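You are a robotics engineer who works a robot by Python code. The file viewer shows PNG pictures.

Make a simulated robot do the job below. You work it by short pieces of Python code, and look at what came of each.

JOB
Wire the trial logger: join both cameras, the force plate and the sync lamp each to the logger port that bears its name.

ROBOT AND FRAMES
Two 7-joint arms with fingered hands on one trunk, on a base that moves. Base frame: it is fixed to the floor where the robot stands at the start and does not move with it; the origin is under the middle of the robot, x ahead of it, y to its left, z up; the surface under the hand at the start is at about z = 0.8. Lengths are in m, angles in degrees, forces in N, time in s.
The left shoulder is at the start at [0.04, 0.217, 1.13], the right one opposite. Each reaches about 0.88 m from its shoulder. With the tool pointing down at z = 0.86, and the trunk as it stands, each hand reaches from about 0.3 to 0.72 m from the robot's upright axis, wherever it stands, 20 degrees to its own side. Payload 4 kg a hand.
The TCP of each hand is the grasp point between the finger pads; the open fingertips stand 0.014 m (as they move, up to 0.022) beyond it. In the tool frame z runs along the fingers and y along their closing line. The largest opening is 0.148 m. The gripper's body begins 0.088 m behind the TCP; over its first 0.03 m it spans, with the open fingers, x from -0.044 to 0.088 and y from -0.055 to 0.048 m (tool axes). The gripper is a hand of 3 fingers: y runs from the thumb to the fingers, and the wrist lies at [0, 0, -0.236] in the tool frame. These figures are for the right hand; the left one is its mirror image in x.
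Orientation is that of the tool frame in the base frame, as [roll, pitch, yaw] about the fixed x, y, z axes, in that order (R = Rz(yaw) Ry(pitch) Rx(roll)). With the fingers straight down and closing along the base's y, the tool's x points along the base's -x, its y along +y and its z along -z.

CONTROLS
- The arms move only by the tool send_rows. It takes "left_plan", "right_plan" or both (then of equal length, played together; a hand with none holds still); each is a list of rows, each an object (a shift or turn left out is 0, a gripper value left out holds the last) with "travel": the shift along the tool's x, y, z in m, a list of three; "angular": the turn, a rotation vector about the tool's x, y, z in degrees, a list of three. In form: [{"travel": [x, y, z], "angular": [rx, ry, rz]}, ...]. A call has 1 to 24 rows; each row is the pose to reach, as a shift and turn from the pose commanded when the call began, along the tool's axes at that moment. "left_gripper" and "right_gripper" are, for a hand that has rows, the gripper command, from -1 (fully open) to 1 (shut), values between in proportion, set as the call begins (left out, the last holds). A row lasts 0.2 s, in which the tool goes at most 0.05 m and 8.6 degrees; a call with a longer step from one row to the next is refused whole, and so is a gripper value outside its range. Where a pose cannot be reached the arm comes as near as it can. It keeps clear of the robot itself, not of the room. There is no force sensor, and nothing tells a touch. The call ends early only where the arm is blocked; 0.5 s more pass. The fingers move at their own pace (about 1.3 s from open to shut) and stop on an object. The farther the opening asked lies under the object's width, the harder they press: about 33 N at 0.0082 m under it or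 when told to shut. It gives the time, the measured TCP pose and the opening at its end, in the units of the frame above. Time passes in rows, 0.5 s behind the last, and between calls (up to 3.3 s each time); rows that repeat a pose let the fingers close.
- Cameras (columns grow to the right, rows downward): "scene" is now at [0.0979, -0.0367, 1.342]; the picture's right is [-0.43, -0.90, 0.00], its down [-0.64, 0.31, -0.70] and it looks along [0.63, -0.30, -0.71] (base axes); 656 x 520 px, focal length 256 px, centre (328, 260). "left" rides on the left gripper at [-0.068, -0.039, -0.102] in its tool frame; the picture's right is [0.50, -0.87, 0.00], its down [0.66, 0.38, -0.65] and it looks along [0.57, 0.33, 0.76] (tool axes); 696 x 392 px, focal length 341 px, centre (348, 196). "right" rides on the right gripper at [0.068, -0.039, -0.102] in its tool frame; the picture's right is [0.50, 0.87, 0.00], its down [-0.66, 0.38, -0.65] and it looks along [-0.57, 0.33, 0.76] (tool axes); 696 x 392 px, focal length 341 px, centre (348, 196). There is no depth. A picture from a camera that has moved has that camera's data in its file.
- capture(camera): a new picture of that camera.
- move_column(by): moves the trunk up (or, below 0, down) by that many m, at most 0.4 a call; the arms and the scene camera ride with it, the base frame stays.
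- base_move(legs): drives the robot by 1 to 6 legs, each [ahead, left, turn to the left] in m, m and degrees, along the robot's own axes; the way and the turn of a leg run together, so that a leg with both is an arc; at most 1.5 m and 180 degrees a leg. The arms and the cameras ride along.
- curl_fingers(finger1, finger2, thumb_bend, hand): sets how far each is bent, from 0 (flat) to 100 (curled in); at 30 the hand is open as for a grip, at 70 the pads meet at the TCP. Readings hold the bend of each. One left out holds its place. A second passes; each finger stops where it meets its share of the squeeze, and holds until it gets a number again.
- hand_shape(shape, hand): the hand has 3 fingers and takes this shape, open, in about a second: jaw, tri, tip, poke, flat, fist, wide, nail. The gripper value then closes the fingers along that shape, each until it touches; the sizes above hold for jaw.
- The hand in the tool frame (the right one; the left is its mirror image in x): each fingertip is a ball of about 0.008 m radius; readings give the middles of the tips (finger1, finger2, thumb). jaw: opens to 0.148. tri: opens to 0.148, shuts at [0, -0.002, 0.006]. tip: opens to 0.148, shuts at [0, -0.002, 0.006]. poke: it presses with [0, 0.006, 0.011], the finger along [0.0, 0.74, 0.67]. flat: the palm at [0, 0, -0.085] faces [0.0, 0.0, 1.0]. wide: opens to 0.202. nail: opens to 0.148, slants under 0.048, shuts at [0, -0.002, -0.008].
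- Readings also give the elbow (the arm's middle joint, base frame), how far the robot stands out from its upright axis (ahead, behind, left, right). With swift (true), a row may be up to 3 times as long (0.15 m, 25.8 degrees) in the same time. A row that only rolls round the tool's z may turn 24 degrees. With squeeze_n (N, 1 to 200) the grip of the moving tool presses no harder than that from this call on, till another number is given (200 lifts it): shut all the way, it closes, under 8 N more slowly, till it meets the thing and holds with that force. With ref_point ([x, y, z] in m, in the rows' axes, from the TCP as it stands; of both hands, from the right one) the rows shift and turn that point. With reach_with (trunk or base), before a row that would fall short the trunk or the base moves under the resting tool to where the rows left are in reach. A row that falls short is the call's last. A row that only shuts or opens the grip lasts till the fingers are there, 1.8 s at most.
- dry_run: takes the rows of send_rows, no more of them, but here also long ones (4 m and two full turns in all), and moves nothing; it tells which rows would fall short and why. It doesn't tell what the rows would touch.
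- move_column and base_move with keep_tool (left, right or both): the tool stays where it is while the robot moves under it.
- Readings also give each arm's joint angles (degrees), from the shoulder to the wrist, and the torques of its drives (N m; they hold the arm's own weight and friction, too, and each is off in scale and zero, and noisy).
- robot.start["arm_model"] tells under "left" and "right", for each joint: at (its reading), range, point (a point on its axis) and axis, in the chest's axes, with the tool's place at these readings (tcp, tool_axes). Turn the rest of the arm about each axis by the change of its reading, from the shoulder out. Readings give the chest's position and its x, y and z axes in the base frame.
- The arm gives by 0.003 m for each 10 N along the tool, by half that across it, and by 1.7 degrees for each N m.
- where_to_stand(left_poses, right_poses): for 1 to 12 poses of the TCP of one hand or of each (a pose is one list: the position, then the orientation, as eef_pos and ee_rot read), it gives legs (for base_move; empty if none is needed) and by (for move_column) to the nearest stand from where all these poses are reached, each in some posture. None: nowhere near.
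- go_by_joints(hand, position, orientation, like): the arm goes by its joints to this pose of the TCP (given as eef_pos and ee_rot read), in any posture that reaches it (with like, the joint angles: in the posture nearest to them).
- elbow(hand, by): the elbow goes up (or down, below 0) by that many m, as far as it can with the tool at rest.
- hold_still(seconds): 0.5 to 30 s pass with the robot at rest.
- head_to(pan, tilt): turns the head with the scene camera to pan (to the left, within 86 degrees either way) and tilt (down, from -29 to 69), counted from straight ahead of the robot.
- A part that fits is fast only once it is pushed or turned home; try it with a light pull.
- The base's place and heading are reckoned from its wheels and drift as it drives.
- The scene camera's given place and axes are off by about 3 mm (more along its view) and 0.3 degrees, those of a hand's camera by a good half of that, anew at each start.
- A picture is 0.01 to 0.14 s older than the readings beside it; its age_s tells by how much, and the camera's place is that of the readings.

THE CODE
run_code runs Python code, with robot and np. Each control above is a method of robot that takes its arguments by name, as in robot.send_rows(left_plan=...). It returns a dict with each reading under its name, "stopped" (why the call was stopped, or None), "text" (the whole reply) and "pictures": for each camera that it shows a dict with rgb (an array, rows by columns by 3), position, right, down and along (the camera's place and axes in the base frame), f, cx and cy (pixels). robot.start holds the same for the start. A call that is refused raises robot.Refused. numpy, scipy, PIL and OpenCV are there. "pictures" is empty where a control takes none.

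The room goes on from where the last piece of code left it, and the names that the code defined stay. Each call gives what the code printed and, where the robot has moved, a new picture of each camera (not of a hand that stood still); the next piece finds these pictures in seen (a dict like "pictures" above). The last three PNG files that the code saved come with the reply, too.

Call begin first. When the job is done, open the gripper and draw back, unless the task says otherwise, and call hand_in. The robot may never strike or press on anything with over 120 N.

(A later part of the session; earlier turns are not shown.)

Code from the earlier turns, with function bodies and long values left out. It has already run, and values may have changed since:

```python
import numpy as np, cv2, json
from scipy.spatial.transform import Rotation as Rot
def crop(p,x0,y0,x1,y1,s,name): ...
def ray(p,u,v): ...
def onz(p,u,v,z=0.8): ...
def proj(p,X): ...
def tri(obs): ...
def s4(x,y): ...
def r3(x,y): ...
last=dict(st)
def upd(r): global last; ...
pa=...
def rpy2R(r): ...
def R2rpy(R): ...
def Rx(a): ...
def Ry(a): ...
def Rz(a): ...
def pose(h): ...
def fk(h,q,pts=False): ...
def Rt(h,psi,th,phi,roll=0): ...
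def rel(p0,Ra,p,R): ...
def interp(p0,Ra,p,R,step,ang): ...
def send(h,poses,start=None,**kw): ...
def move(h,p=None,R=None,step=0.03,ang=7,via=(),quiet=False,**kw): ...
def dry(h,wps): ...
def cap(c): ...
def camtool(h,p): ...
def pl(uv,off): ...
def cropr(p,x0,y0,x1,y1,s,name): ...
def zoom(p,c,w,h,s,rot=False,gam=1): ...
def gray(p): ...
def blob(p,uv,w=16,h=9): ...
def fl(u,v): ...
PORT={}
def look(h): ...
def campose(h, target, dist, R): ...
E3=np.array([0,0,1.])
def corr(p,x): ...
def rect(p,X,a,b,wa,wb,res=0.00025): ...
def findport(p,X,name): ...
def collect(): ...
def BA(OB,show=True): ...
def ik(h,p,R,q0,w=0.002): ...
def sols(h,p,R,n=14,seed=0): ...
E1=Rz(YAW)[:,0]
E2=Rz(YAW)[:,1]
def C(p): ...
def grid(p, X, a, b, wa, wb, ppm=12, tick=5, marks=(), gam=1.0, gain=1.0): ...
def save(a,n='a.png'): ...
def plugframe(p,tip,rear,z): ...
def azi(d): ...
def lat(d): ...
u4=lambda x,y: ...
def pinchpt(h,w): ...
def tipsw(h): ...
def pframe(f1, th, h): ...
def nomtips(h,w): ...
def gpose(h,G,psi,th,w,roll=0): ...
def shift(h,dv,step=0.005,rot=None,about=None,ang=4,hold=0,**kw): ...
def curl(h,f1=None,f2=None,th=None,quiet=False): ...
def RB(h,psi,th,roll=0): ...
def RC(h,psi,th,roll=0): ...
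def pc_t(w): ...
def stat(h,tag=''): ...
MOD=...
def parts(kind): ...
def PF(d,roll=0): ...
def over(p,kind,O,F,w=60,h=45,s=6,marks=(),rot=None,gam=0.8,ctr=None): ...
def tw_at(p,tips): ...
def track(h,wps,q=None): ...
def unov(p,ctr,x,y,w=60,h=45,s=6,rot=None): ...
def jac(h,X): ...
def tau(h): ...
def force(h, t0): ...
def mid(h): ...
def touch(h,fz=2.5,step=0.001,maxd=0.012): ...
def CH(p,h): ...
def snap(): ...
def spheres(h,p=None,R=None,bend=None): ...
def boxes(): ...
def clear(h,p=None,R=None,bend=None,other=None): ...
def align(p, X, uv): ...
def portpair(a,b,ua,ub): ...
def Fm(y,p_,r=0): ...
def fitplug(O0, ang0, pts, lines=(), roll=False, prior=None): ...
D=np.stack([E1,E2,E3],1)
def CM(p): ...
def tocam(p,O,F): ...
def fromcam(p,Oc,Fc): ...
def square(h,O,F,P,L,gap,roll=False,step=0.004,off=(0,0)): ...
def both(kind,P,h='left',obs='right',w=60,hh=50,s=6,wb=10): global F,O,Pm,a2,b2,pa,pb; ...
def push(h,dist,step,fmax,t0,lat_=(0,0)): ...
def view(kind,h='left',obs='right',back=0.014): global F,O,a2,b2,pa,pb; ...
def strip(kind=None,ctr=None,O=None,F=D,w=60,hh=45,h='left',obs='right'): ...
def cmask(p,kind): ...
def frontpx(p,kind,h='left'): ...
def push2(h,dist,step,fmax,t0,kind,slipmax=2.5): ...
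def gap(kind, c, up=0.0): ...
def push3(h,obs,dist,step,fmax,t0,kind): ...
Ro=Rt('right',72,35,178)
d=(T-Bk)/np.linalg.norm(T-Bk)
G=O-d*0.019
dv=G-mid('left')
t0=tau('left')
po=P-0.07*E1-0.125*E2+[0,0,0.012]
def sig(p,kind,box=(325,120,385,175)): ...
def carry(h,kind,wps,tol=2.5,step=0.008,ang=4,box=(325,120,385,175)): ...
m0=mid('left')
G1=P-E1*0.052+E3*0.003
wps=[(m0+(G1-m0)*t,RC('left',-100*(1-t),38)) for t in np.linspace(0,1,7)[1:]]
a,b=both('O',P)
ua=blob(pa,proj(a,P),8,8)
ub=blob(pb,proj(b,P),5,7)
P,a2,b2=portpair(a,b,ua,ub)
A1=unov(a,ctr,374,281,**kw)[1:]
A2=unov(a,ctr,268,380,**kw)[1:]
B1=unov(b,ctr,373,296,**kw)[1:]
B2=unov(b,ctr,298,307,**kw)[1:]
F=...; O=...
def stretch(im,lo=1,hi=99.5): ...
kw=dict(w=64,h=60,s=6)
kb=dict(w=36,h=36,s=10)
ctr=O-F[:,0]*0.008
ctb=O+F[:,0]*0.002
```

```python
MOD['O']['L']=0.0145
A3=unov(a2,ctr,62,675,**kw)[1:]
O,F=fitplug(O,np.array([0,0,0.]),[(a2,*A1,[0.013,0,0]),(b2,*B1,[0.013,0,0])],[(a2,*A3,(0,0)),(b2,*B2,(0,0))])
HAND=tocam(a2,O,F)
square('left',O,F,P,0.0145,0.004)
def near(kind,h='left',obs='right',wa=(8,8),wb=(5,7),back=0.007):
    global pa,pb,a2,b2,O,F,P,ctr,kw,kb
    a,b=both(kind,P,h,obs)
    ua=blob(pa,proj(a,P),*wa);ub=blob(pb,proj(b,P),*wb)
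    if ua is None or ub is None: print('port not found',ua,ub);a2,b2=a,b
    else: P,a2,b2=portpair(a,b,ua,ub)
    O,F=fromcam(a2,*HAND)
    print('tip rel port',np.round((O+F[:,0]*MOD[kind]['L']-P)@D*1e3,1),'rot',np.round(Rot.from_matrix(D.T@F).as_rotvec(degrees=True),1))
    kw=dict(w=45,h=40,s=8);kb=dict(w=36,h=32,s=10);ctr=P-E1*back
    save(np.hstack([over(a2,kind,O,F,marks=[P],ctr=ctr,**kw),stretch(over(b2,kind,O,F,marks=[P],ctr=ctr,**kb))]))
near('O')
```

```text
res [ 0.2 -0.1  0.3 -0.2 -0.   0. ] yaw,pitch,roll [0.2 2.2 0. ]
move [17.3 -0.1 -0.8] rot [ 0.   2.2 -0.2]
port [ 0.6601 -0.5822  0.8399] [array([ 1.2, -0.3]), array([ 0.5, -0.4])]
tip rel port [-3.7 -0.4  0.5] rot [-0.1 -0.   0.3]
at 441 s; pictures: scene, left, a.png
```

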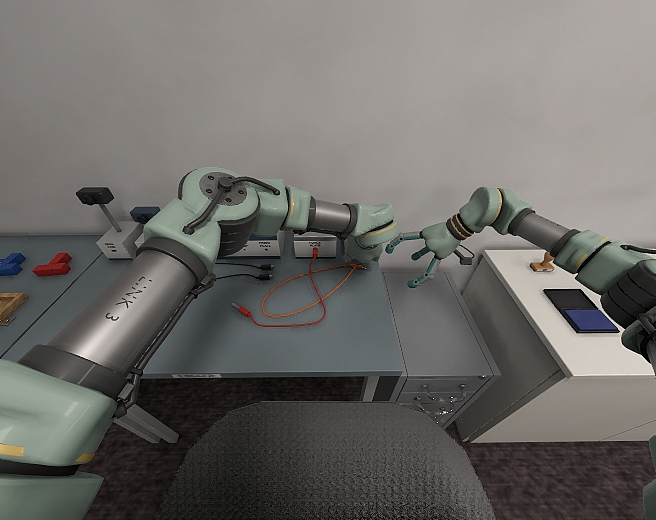

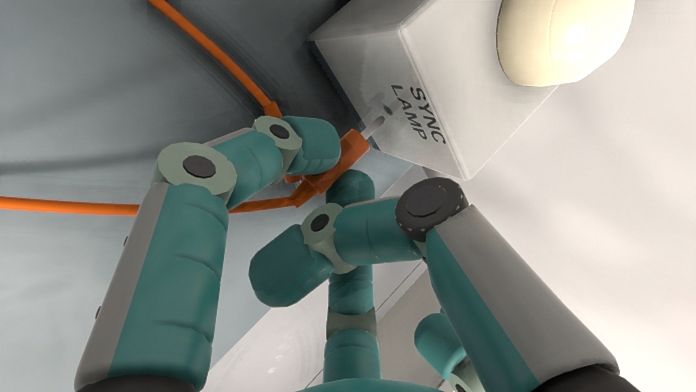

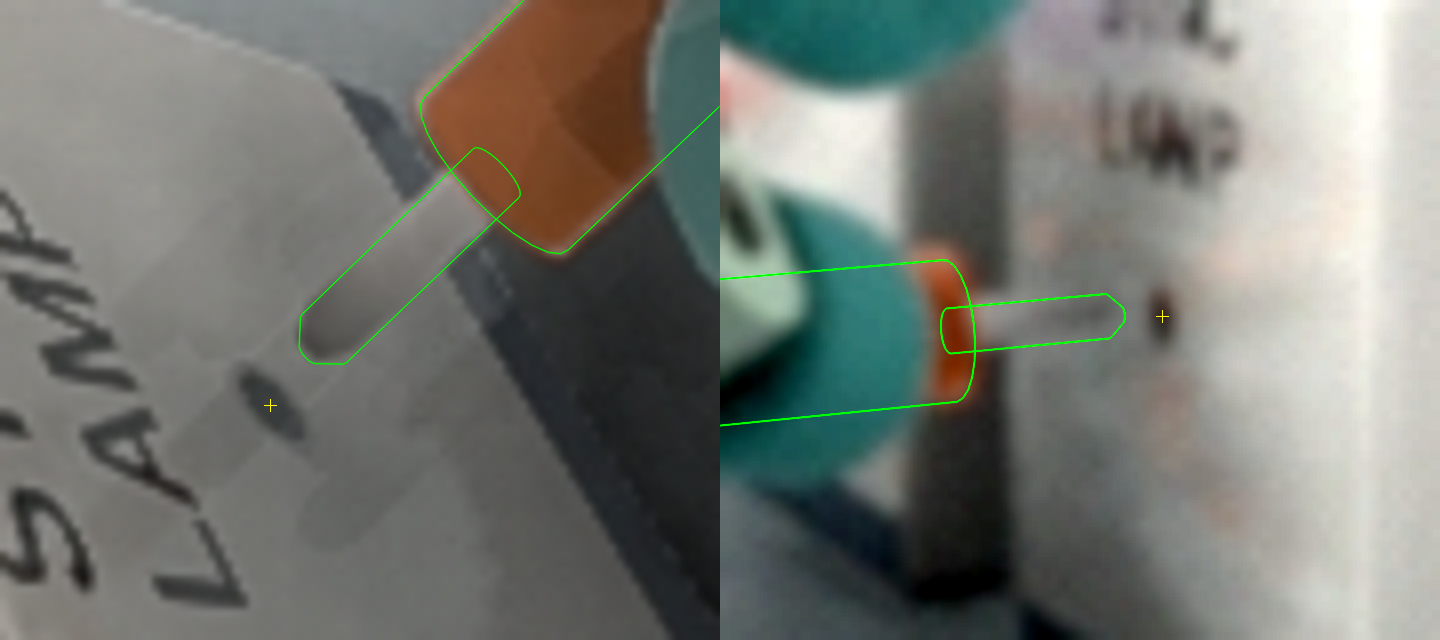

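```python
shift('left',E1*0.002+E2*0.0002-E3*0.0007,step=0.001)
def over(p,kind,O,F,w=60,h=45,s=6,marks=(),rot=None,gam=0.8,ctr=None):
    c=proj(p,np.array(O)-F[:,0]*0.004 if ctr is None else ctr);u,v=int(round(c[0])),int(round(c[1]))
    im=np.ascontiguousarray(zoom(p,(u,v),w,h,s,gam=gam)).copy()
    l,h_=np.percentile(im,[0.5,99.5]);im=np.clip((im.astype(float)-l*0.7)/(h_-l*0.7)*250,0,255).astype(np.uint8)
    f=lambda X:((proj(p,X)-[u-w,v-h])*s-.5)
    if kind:
        for P_ in parts(kind):
            hull=cv2.convexHull(f(P_@F.T+O).astype(np.float32))
            cv2.polylines(im,[np.round(hull*16).astype(np.int32)],True,(0,255,0),1,cv2.LINE_AA,4)
    for M in marks:
        cv2.drawMarker(im,tuple(int(round(x)) for x in f(np.array(M))),(255,255,0),cv2.MARKER_CROSS,12,1)
    if rot is None: rot=p['down'][2]>0.7
    return im[::-1,::-1].copy() if rot else im
def unov(p,ctr,x,y,w=60,h=45,s=6,rot=None):
    c=proj(p,ctr);u,v=int(round(c[0])),int(round(c[1]))
    if rot is None: rot=p['down'][2]>0.7
    if rot: x,y=2*w*s-x,2*h*s-y
    return (p,u-w+x/s,v-h+y/s)
def stretch(im): return im
near('O')
```

```text
port [ 0.6604 -0.5815  0.8398] [array([ 1.4, -0.4]), array([ 0.6, -0.4])]
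tip rel port [-2.2  0.1 -0.3] rot [-0.1 -0.1  0.2]
at 442 s; pictures: scene, a.png
```

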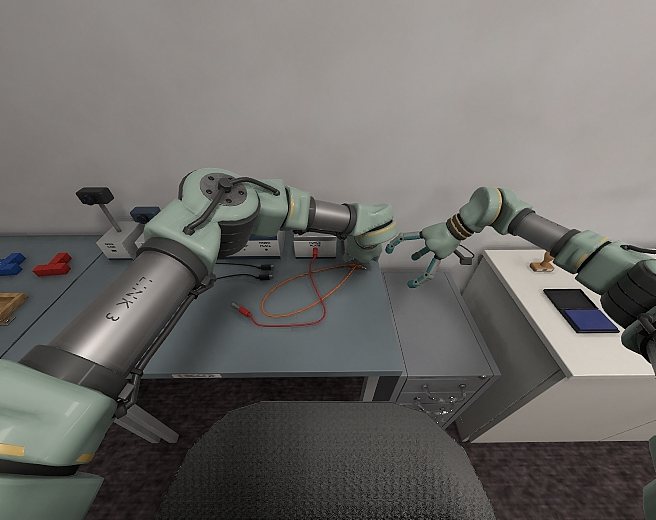

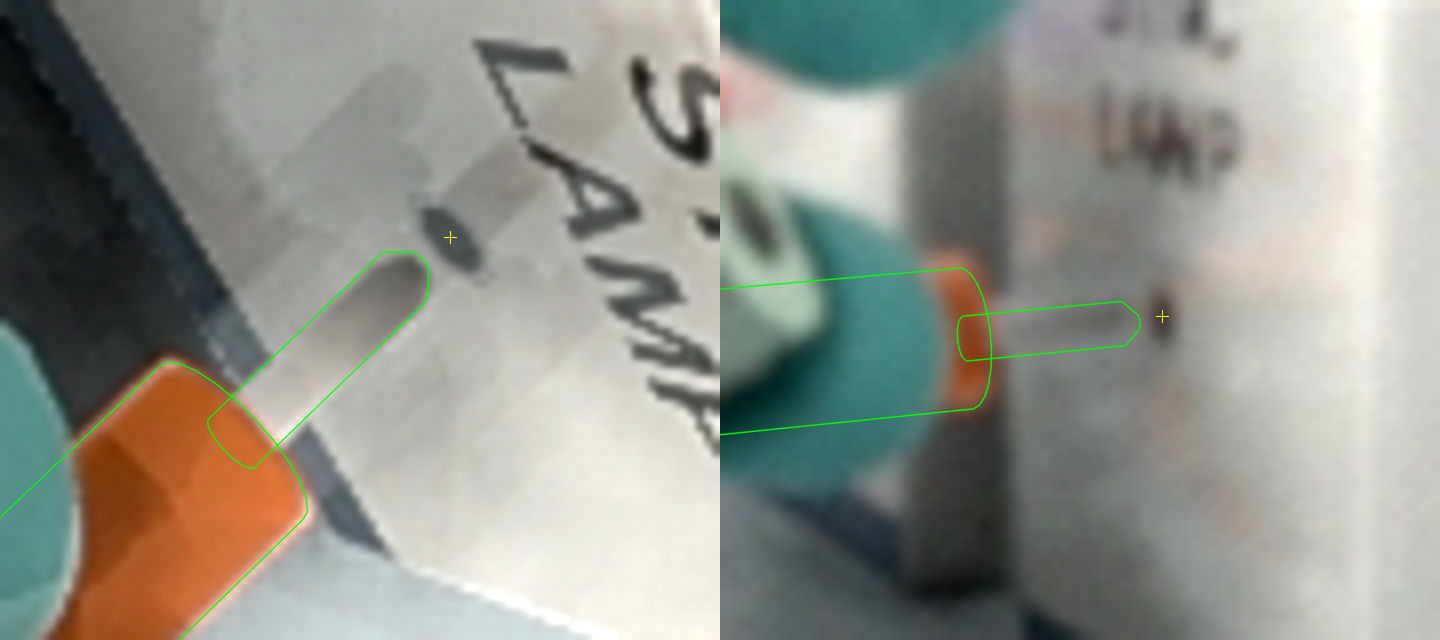

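```python
t0=tau('left');seq=[];snap()
push2('left',0.012,0.0015,6,t0,'O',1.0);snap();strip(ctr=P-E1*0.012,w=45,hh=36)
```

```text
tip z [43.  45.3 69. ] tips [[-12.3, 8.1, 5.8], [10.3, 6.2, 4.5], [-0.1, 27.3, -40.0]] tau [19.84, 0.64, 4.22, -1.65, -0.49, -0.07, 0.01]
  cmd 1.5 mid [-32.5   0.5   3. ] F [-0.1  0.9  0.3] plug back in hand 0.1
  cmd 3.0 mid [-29.9   0.9   3.6] F [-0.7  0.7  0.8] plug back in hand 0.2
  cmd 4.5 mid [-28.1  -0.1   7.5] F [0.1 0.4 0.4] plug back in hand 10.4
 tip z [48.  46.6 71.1] tips [[-7.9, 6.2, 2.7], [6.6, 6.9, 4.1], [-0.2, 27.2, -40.8]] tau [19.33, 0.67, 4.23, -0.64, -0.53, -0.1, 0.01]
at 445 s; pictures: scene, left, a.png
```

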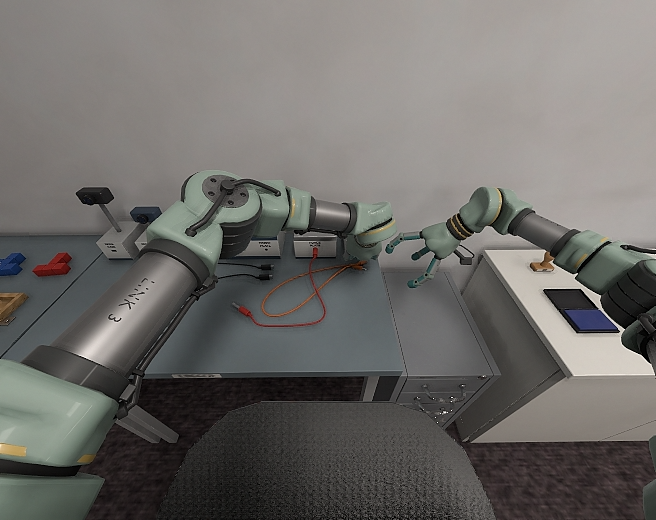

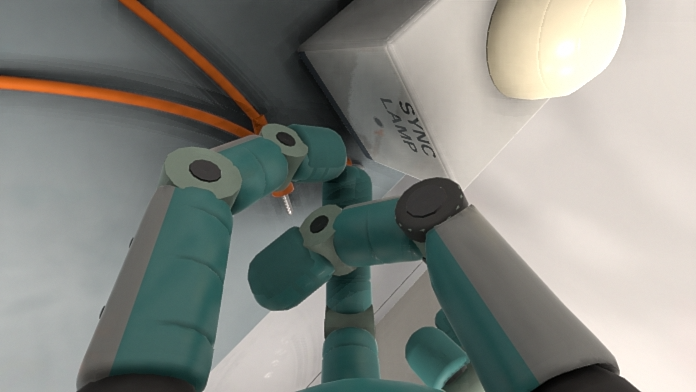

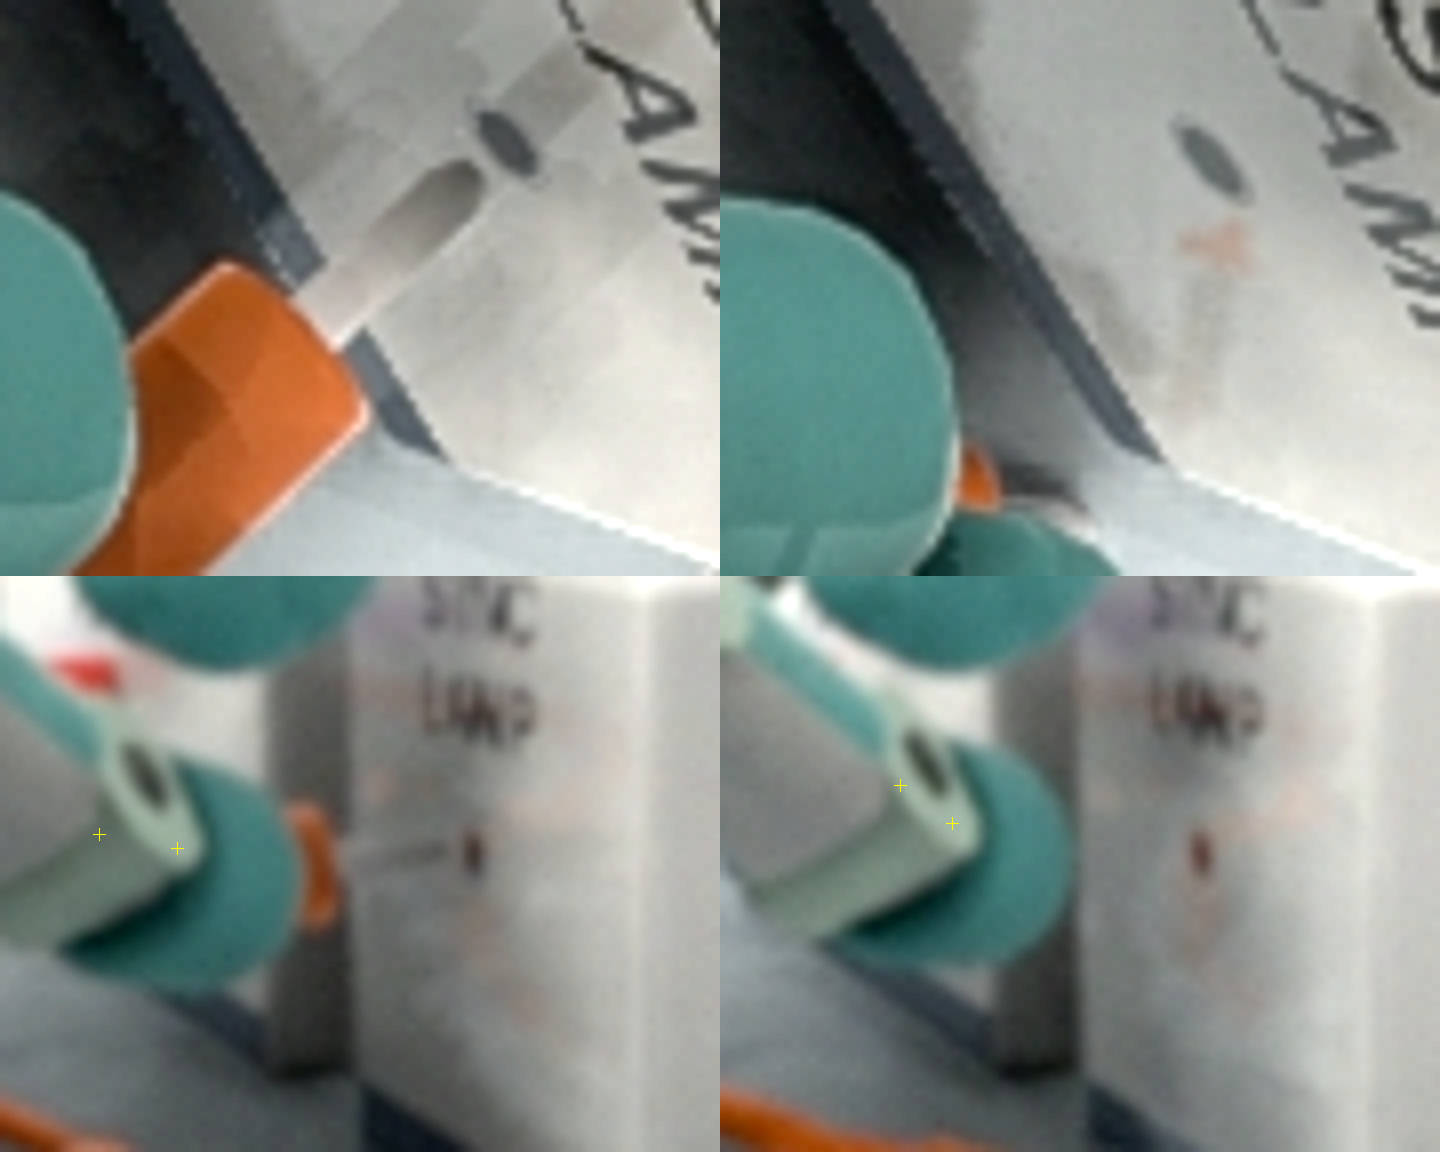

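```python
shift('right',-E2*0.03+E3*0.05,step=0.02)
shift('left',-E1*0.04+E3*0.06,step=0.015)
curl('left',45,45,None)
r=move('left',[0.52,-0.49,0.96],Rt('left',0,35,20),step=0.02)
def topview(p,X,wa=0.2,wb=0.12,ppm=3.6,z=0.805,marks=(),tick=20):
    return grid(p,np.r_[X[:2],z],-E2,-E1,wa,wb,ppm,tick,marks,gam=0.8)
def tv(X,x,y,z=0.805): return np.r_[X[:2],z]-E2*x*1e-3-E1*y*1e-3
pa=look('left');X0=np.array([0.53,-0.47,0.805]);save(topview(C(pa),X0,0.19,0.15))
```

```text
bend [60.0, 62.0, 100.0] tips [[-22.4, 12.9, 7.2], [19.7, 11.8, 5.7], [-0.3, 26.9, -41.9]]
left at [ 0.5214 -0.4898  0.9619] err mm [1.4 0.2 1.9] deg [-0.  -0.3 -0.1] q [122.5, 5.6, -120.3, 108.1, -124.1, 73.6, 46.5]
at 452 s; pictures: scene, right, left, a.png
```

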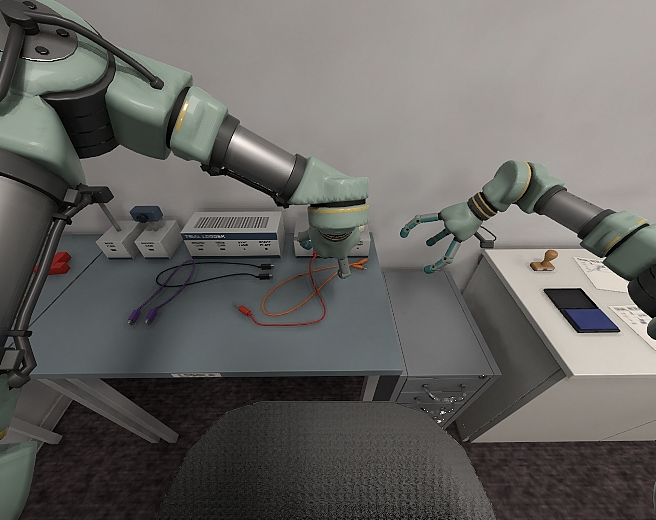

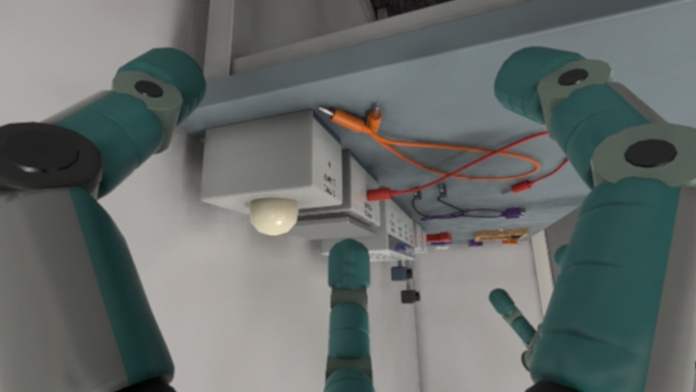

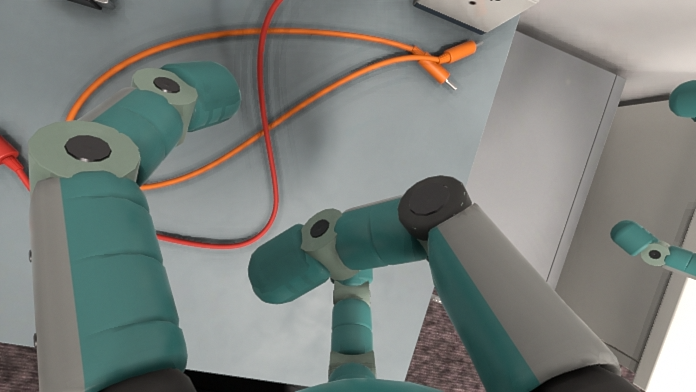

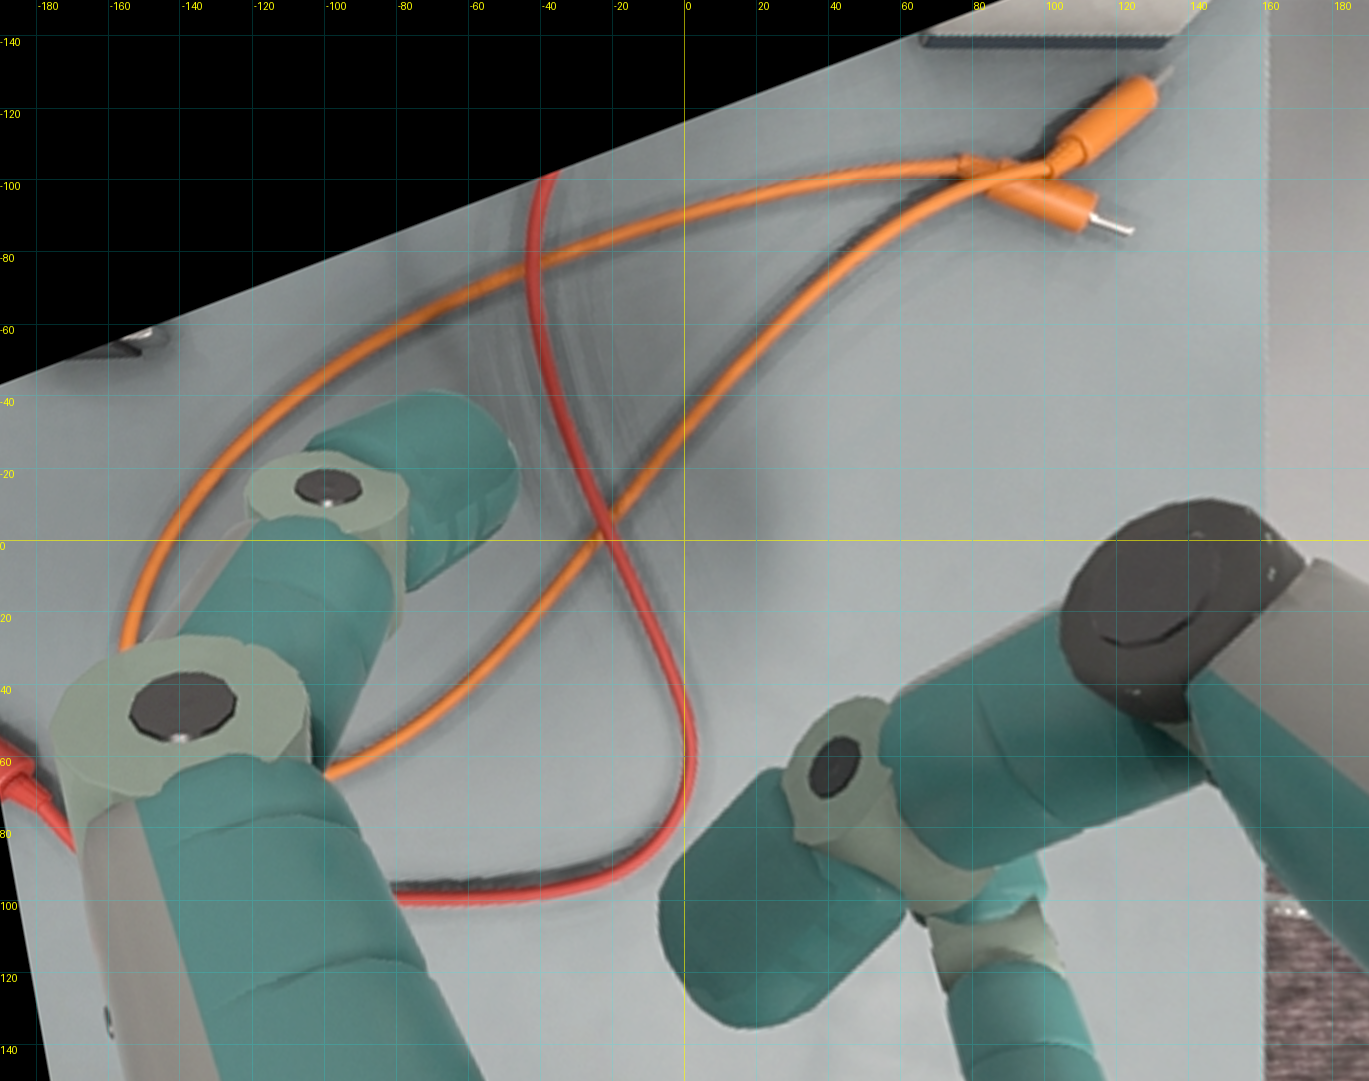

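```python
a=C(pa)
T=tv(X0,135.5,-131.5,0.803);Bk=tv(X0,108,-108,0.812)
T=onz(a,*proj(a,tv(X0,135.5,-131.5)),0.803);Bk=onz(a,*proj(a,tv(X0,108,-108)),0.811)
d=T-Bk;d[2]=0;d/=np.linalg.norm(d);G=Bk+d*0.010;print(T,Bk,azi(d),(G-P)@D*1e3)
curl('left',69,69,None);c=np.mean(last['left_fingertips'][:2],0)
R=RC('left',azi(d),45)
for z in(0.84,0.815):
    G[2]=z;print(clear('left',G-R@c,R))
r=move('right',[0.55,-0.74,0.865],Rt('right',80,35,178),step=0.02)
G[2]=0.835
r=move('left',G-R@c,R,via=[(G-R@c-E1*0.04+E3*0.06,R),(G-R@c-E1*0.02,R)],step=0.015)
a,b=both('O',P);O=Bk+d*0.026;O[2]=0.8055;F=Fm(azi(d),-12)
save(np.hstack([over(a,'O',O,F,w=90,h=70,s=4),over(b,'O',O,F,marks=tipsw('left')[:2],w=90,h=70,s=4)]))
```

```text
[ 0.6498 -0.6177  0.803 ] [ 0.6257 -0.5845  0.811 ] -48.89902106572949 [-27.6649 -13.6159 -28.7871]
bend [50.0, 50.0, 99.0] tips [[-38.7, 23.1, 9.6], [39.1, 23.1, 9.1], [-1.0, 27.8, -37.5]]
{'desk': 30, 'SL': -10, 'other': 75}
{'desk': 5, 'SL': -10, 'other': 82}
right at [ 0.5498 -0.7422  0.8662] err mm [-0.2 -2.2  1.2] deg [-0.2 -0.  -0.2] q [80.7, 48.6, -81.4, 71.4, -90.4, 85.0, 34.1]
left at [ 0.6357 -0.6014  0.8563] err mm [-1.8 -1.  -1.6] deg [-0.3  0.2 -0.2] q [91.1, 7.5, -109.4, 71.7, -112.3, 34.1, 19.9]
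at 460 s; pictures: scene, right, left, a.png
```

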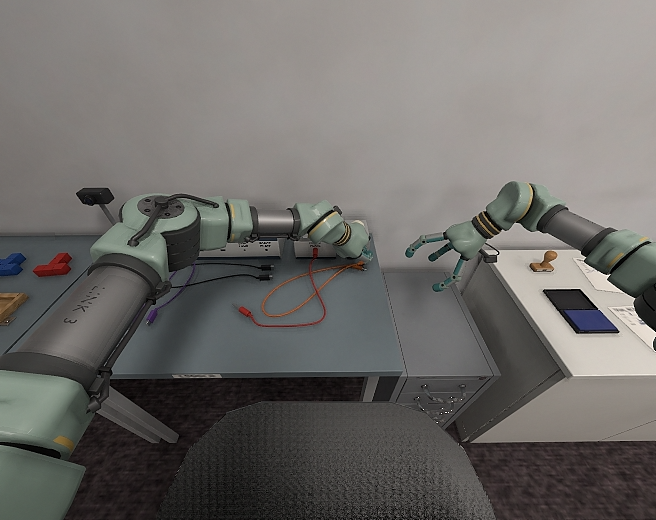

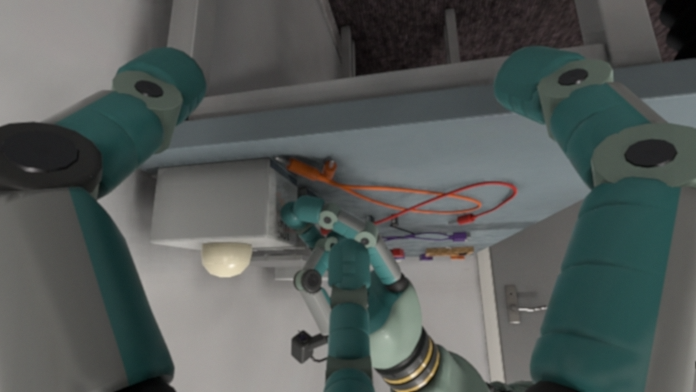

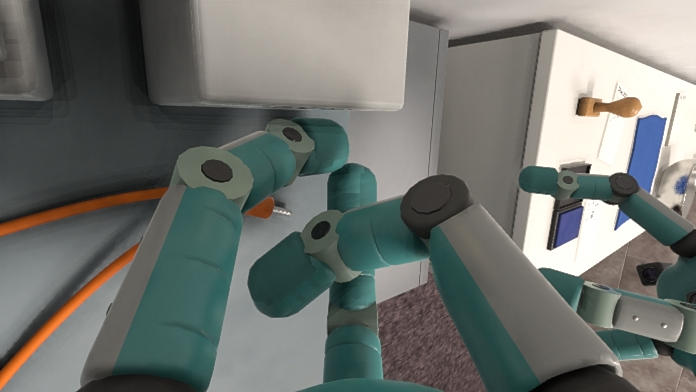

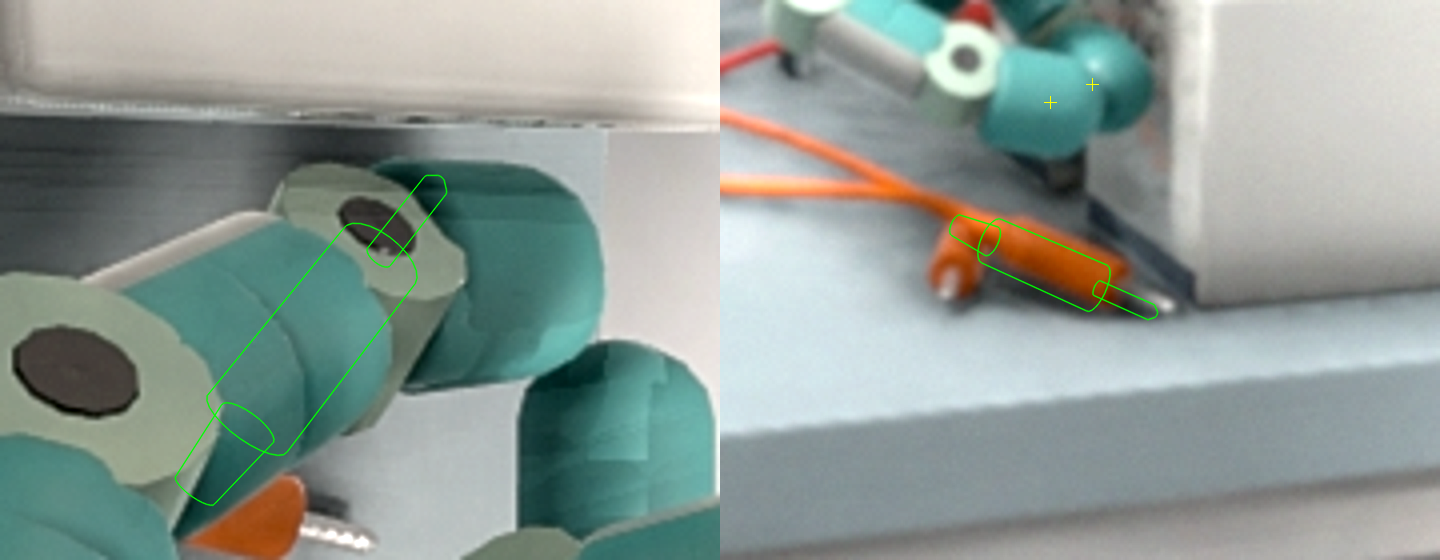

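```python
print(last['left_bend'],clear('left'))
ctr=O-F[:,0]*0.004;kw=dict(w=90,h=70,s=4)
def ony(obs,X):
    o,dd=ray(*obs);return o+dd*((X-o)@E2)/(dd@E2)
T2=ony(unov(b,ctr,455,309,**kw),T);B2_=ony(unov(b,ctr,287,234,**kw),Bk);print(T2,B2_,np.linalg.norm(T2-B2_))
d3=(T2-B2_)/np.linalg.norm(T2-B2_);G=B2_+d3*0.011;print(azi(d3),G,(G-mid('left'))@PF(d)*1e3)
p0,R=pose('left');dv=G+E3*0.008-mid('left');print(clear('left',p0+dv,R))
def curl(h,f1=None,f2=None,th=None,quiet=False,wait=True):
    kw={k:v for k,v in dict(finger1=f1,finger2=f2,thumb_bend=th).items() if v is not None}
    far=max(abs(v-last[h+'_bend'][i]) for i,v in enumerate((f1,f2,th)) if v is not None)
    r=upd(robot.curl_fingers(hand=h,**kw))
    if wait: r=upd(robot.hold_still(seconds=1.5 if far>14 else 0.7))
    if not quiet: print('bend',r[h+'_bend'],'tips',np.round(np.array(r[h+'_fingertips'])*1e3,1).tolist())
    return r
```

```text
[69.0, 69.0, 100.0] {'desk': 38, 'SL': 4, 'other': 88}
[ 0.6533 -0.618   0.8036] [ 0.6281 -0.5847  0.8131] 0.04279080730497452
-47.861643403632534 [ 0.6346 -0.5933  0.8106] [ -7.5026   3.8665 -38.0963]
{'desk': 8, 'SL': 6, 'other': 106}
at 460 s; pictures: none, as the robot has not moved
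```

```python
dv=G+E3*0.018-mid('left')-E1*0.001
shift('left',dv,step=0.005);t0=tau('left');print(clear('left'))
for i in range(9):
    shift('left',[0,0,-0.002]);F_=force('left',t0);print(np.round((tipsw('left')[:2,2]-0.801)*1e3,1),np.round(F_,1))
    if F_[2]>2.0 or np.linalg.norm(F_)>4:break
seq=[];snap()
shift('left',-E1*0.02,step=0.004);print(np.round(force('left',t0),1));snap()
strip(ctr=G-E1*0.01,w=90,hh=65)
```

```text
{'desk': 19, 'SL': 5, 'other': 102}
[25.7 24.8] [ 0.   0.3 -0.4]
[24.7 23.8] [-1.4  1.9  1.5]
[22.4 21.5] [-0.6  0.9  0.4]
[21.7 20.8] [ 0.2  0.5 -0. ]
[18.5 17.6] [-0.7  1.   1.3]
[17.1 18.1] [0.  1.  2.9]
 tip z [18.1 19.1 36.2] tips [[-7.6, 4.2, 6.8], [9.6, 3.6, 6.1], [-0.1, 26.6, -41.3]] tau [18.31, -0.48, 4.45, -0.05, 0.04, -0.11, -0.04]
[ 1.7 -0.7  1.1]
 tip z [16.5 17.4 36.5] tips [[-9.6, 7.0, 5.4], [8.0, 6.5, 4.7], [0.0, 27.5, -43.5]] tau [18.08, 0.01, 4.93, 0.71, -0.07, 0.02, 0.03]
at 468 s; pictures: scene, left, a.png
```

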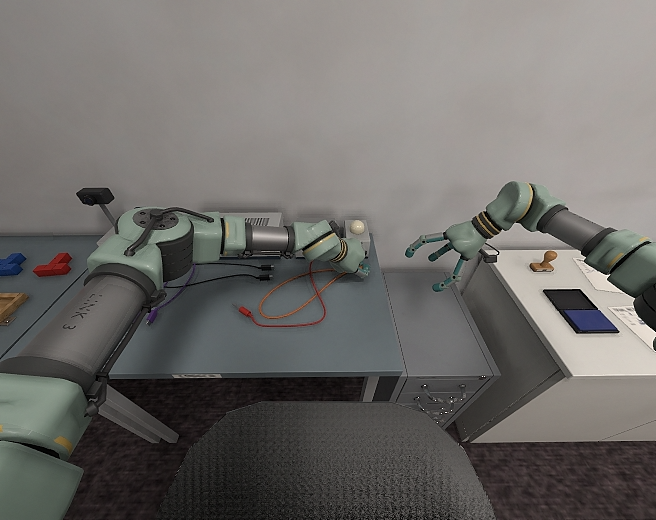

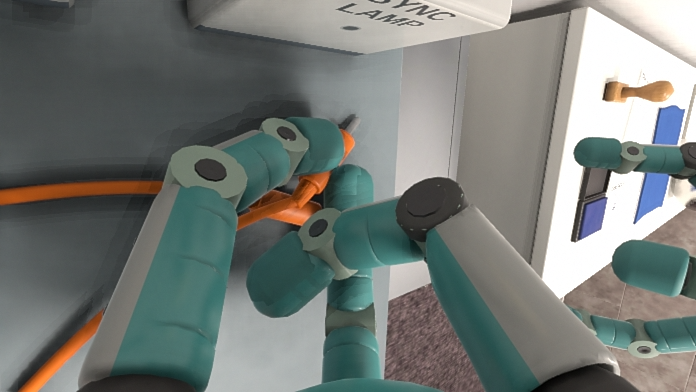

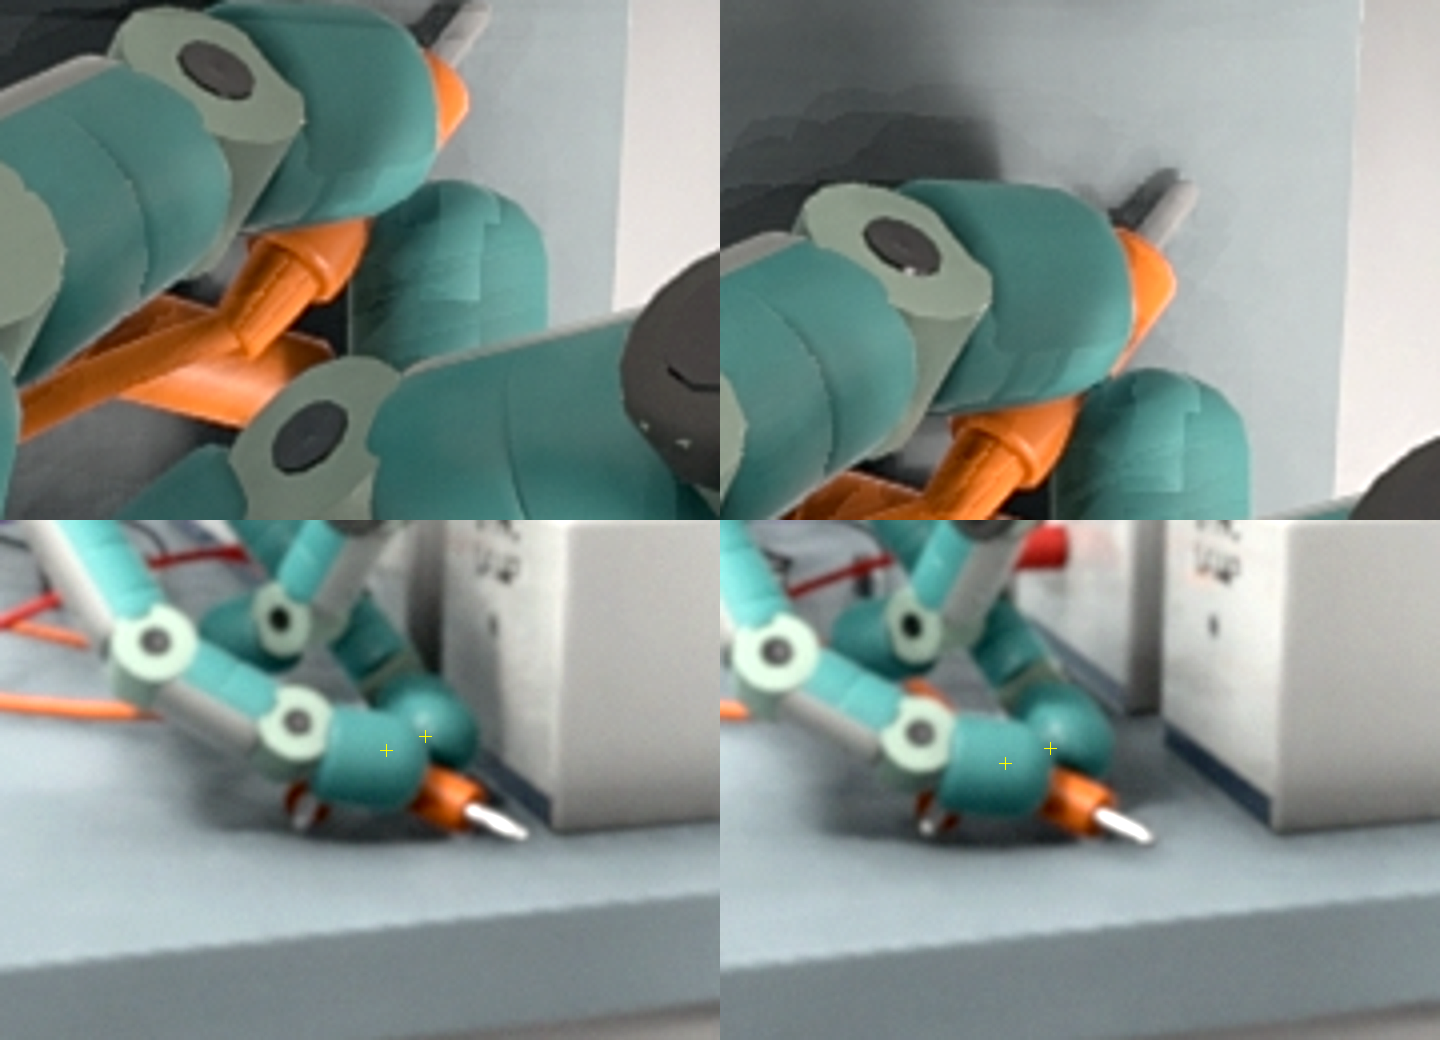

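```python
seq=[]
shift('left',-E3*0.001)
for i in range(2):
    shift('left',-E1*0.04+E2*0.008,step=0.005);print(np.round(force('left',t0),1));stat('left')
shift('left',E3*0.012,step=0.004)
r=move('right',[0.50,-0.73,0.86],Rt('right',85,35,178),step=0.02)
G=G-E1*0.10+E2*0.016
shift('left',-d*0.03+E3*0.01,step=0.01)
a,b=both('O',P);kw=dict(w=90,h=70,s=4);ctr=G.copy()
save(np.hstack([over(a,None,G,F,ctr=ctr,**kw),over(b,None,G,F,ctr=ctr,marks=tipsw('left')[:2],**kw)]))
```

```text
[ 2.5 -1.5  1.3]
 tip z [16.2 17.1 36.3] tips [[-9.6, 7.0, 5.4], [8.0, 6.5, 4.7], [0.0, 27.5, -43.5]] tau [16.86, 0.8, 4.58, 1.14, 0.04, 0.12, -0.05]
[ 2.4 -0.3  2.4]
 tip z [16.  17.  36.1] tips [[-10.4, 6.3, 6.3], [8.0, 6.5, 4.7], [0.0, 27.5, -43.5]] tau [15.24, -0.03, 4.44, 1.5, 0.15, 0.05, 0.0]
right at [ 0.4993 -0.7303  0.8595] err mm [-0.7 -0.3 -0.5] deg [-0.1 -0.5 -0.1] q [77.4, 54.5, -80.9, 84.2, -90.4, 82.0, 35.7]
at 477 s; pictures: scene, right, left, a.png
```

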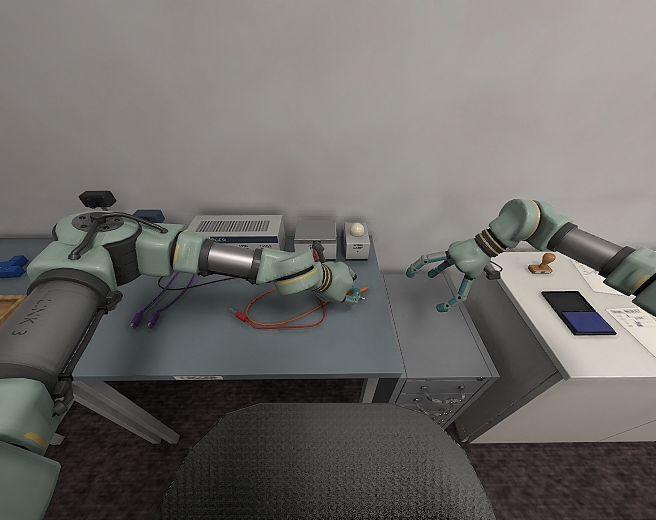

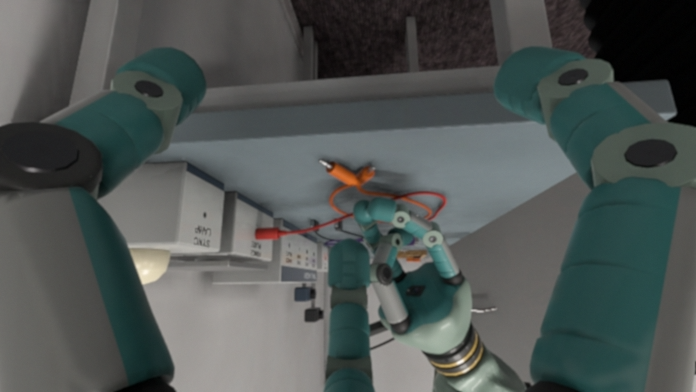

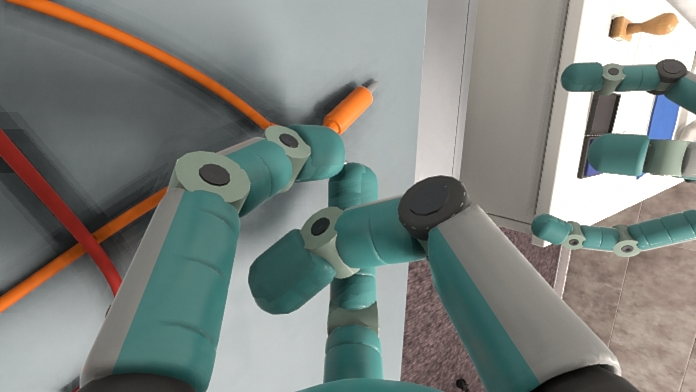

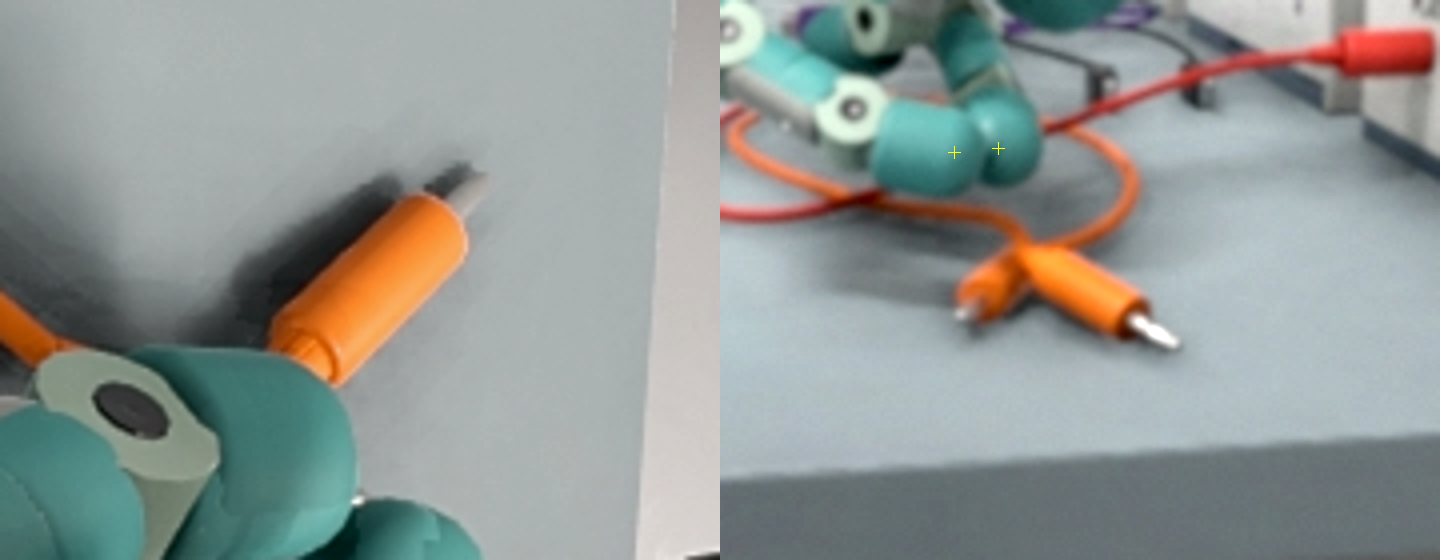

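```python
A1=unov(a,ctr,475,186,**kw);A2=unov(a,ctr,305,353,**kw);B1=unov(b,ctr,450,340,**kw);B2=unov(b,ctr,332,259,**kw)
O,F=fitplug(G+d*0.017,np.array([-55,-12,0.]),[(*A1,[0.013,0,0]),(*B1,[0.013,0,0]),(*A2,[-0.028,0,0]),(*B2,[-0.028,0,0])])
print(O,O+F[:,0]*0.0145,O-F[:,0]*0.017)
O2=(O.copy(),F.copy())
shift('left',E3*0.05-E1*0.05+E2*0.02,step=0.015)
a,b=both('O',P)
save(grid(a,np.r_[O[:2],0.807],-E2,-E1,0.09,0.06,8,10,marks=[O,O+F[:,0]*0.0145],gam=0.8))
```

```text
res [ 0.3 -1.3  2.2 -0.5  0.2 -1.3  2.7 -0.2] yaw,pitch,roll [-57.6 -12.6   0. ]
[ 0.542  -0.5823  0.8068] [ 0.5485 -0.5949  0.8036] [ 0.5344 -0.5676  0.8105]
at 479 s; pictures: scene, left, a.png
```

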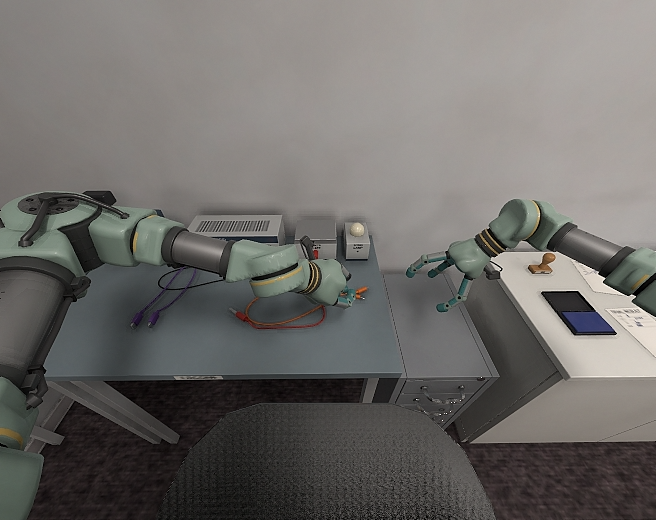

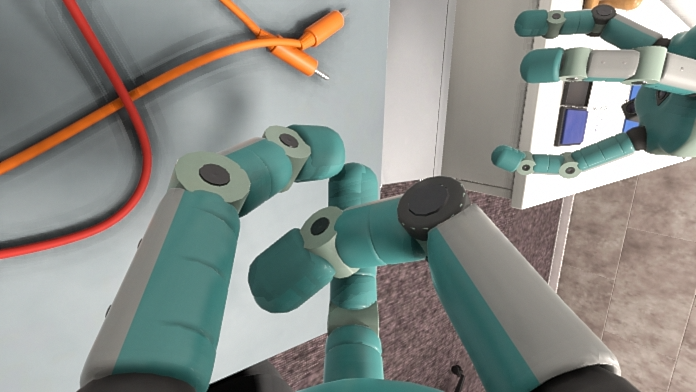

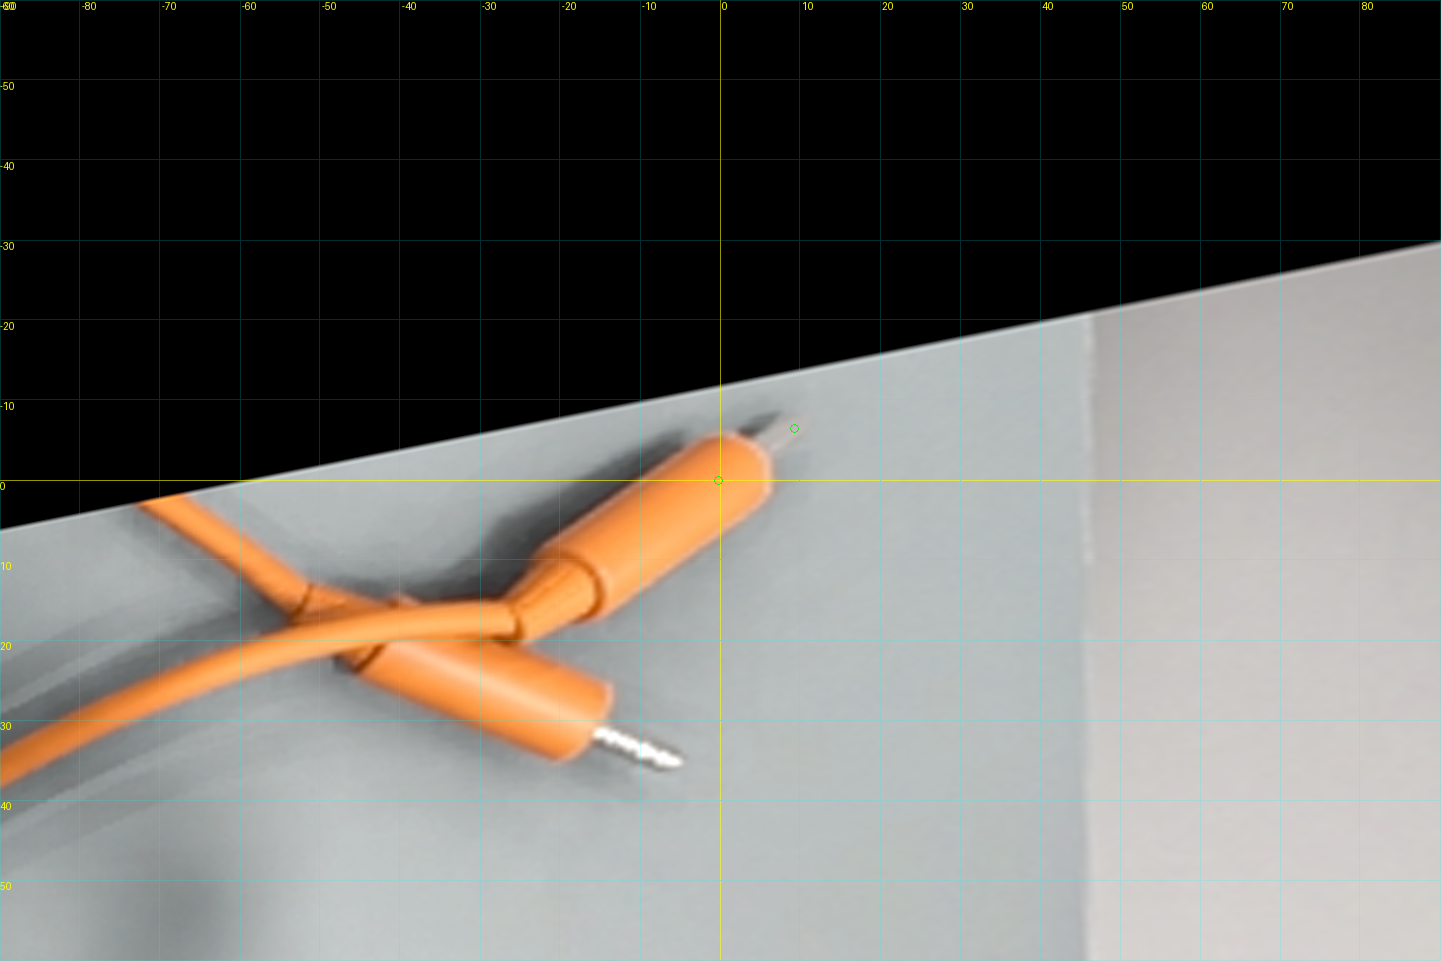

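```python
curl('left',64,64,None);c=np.mean(last['left_fingertips'][:2],0)
O,F=O2;d=F[:,0].copy();d[2]=0;d/=np.linalg.norm(d)
R=RC('left',azi(d),25);G=O-d*0.0135;G[2]=0.83
r=move('left',G-R@c,R,step=0.015,via=[(G-R@c+E3*0.03,R)])
a,b=both('O',P)
save(np.hstack([over(a,'O',O,F),over(b,'O',O,F,marks=tipsw('left')[:2])]));print((mid('left')-O)@PF(d)*1e3)
```

```text
bend [64.0, 64.0, 100.0] tips [[-16.8, 8.3, 5.7], [17.5, 9.1, 5.9], [0.7, 28.3, -38.9]]
left at [ 0.5398 -0.5736  0.8383] err mm [ 1.2  1.4 -0.6] deg [0.2 0.  0.2] q [95.2, 6.8, -111.2, 82.3, -105.8, 54.5, 6.9]
[-14.2048   1.5681  22.4881]
at 485 s; pictures: scene, left, a.png
```

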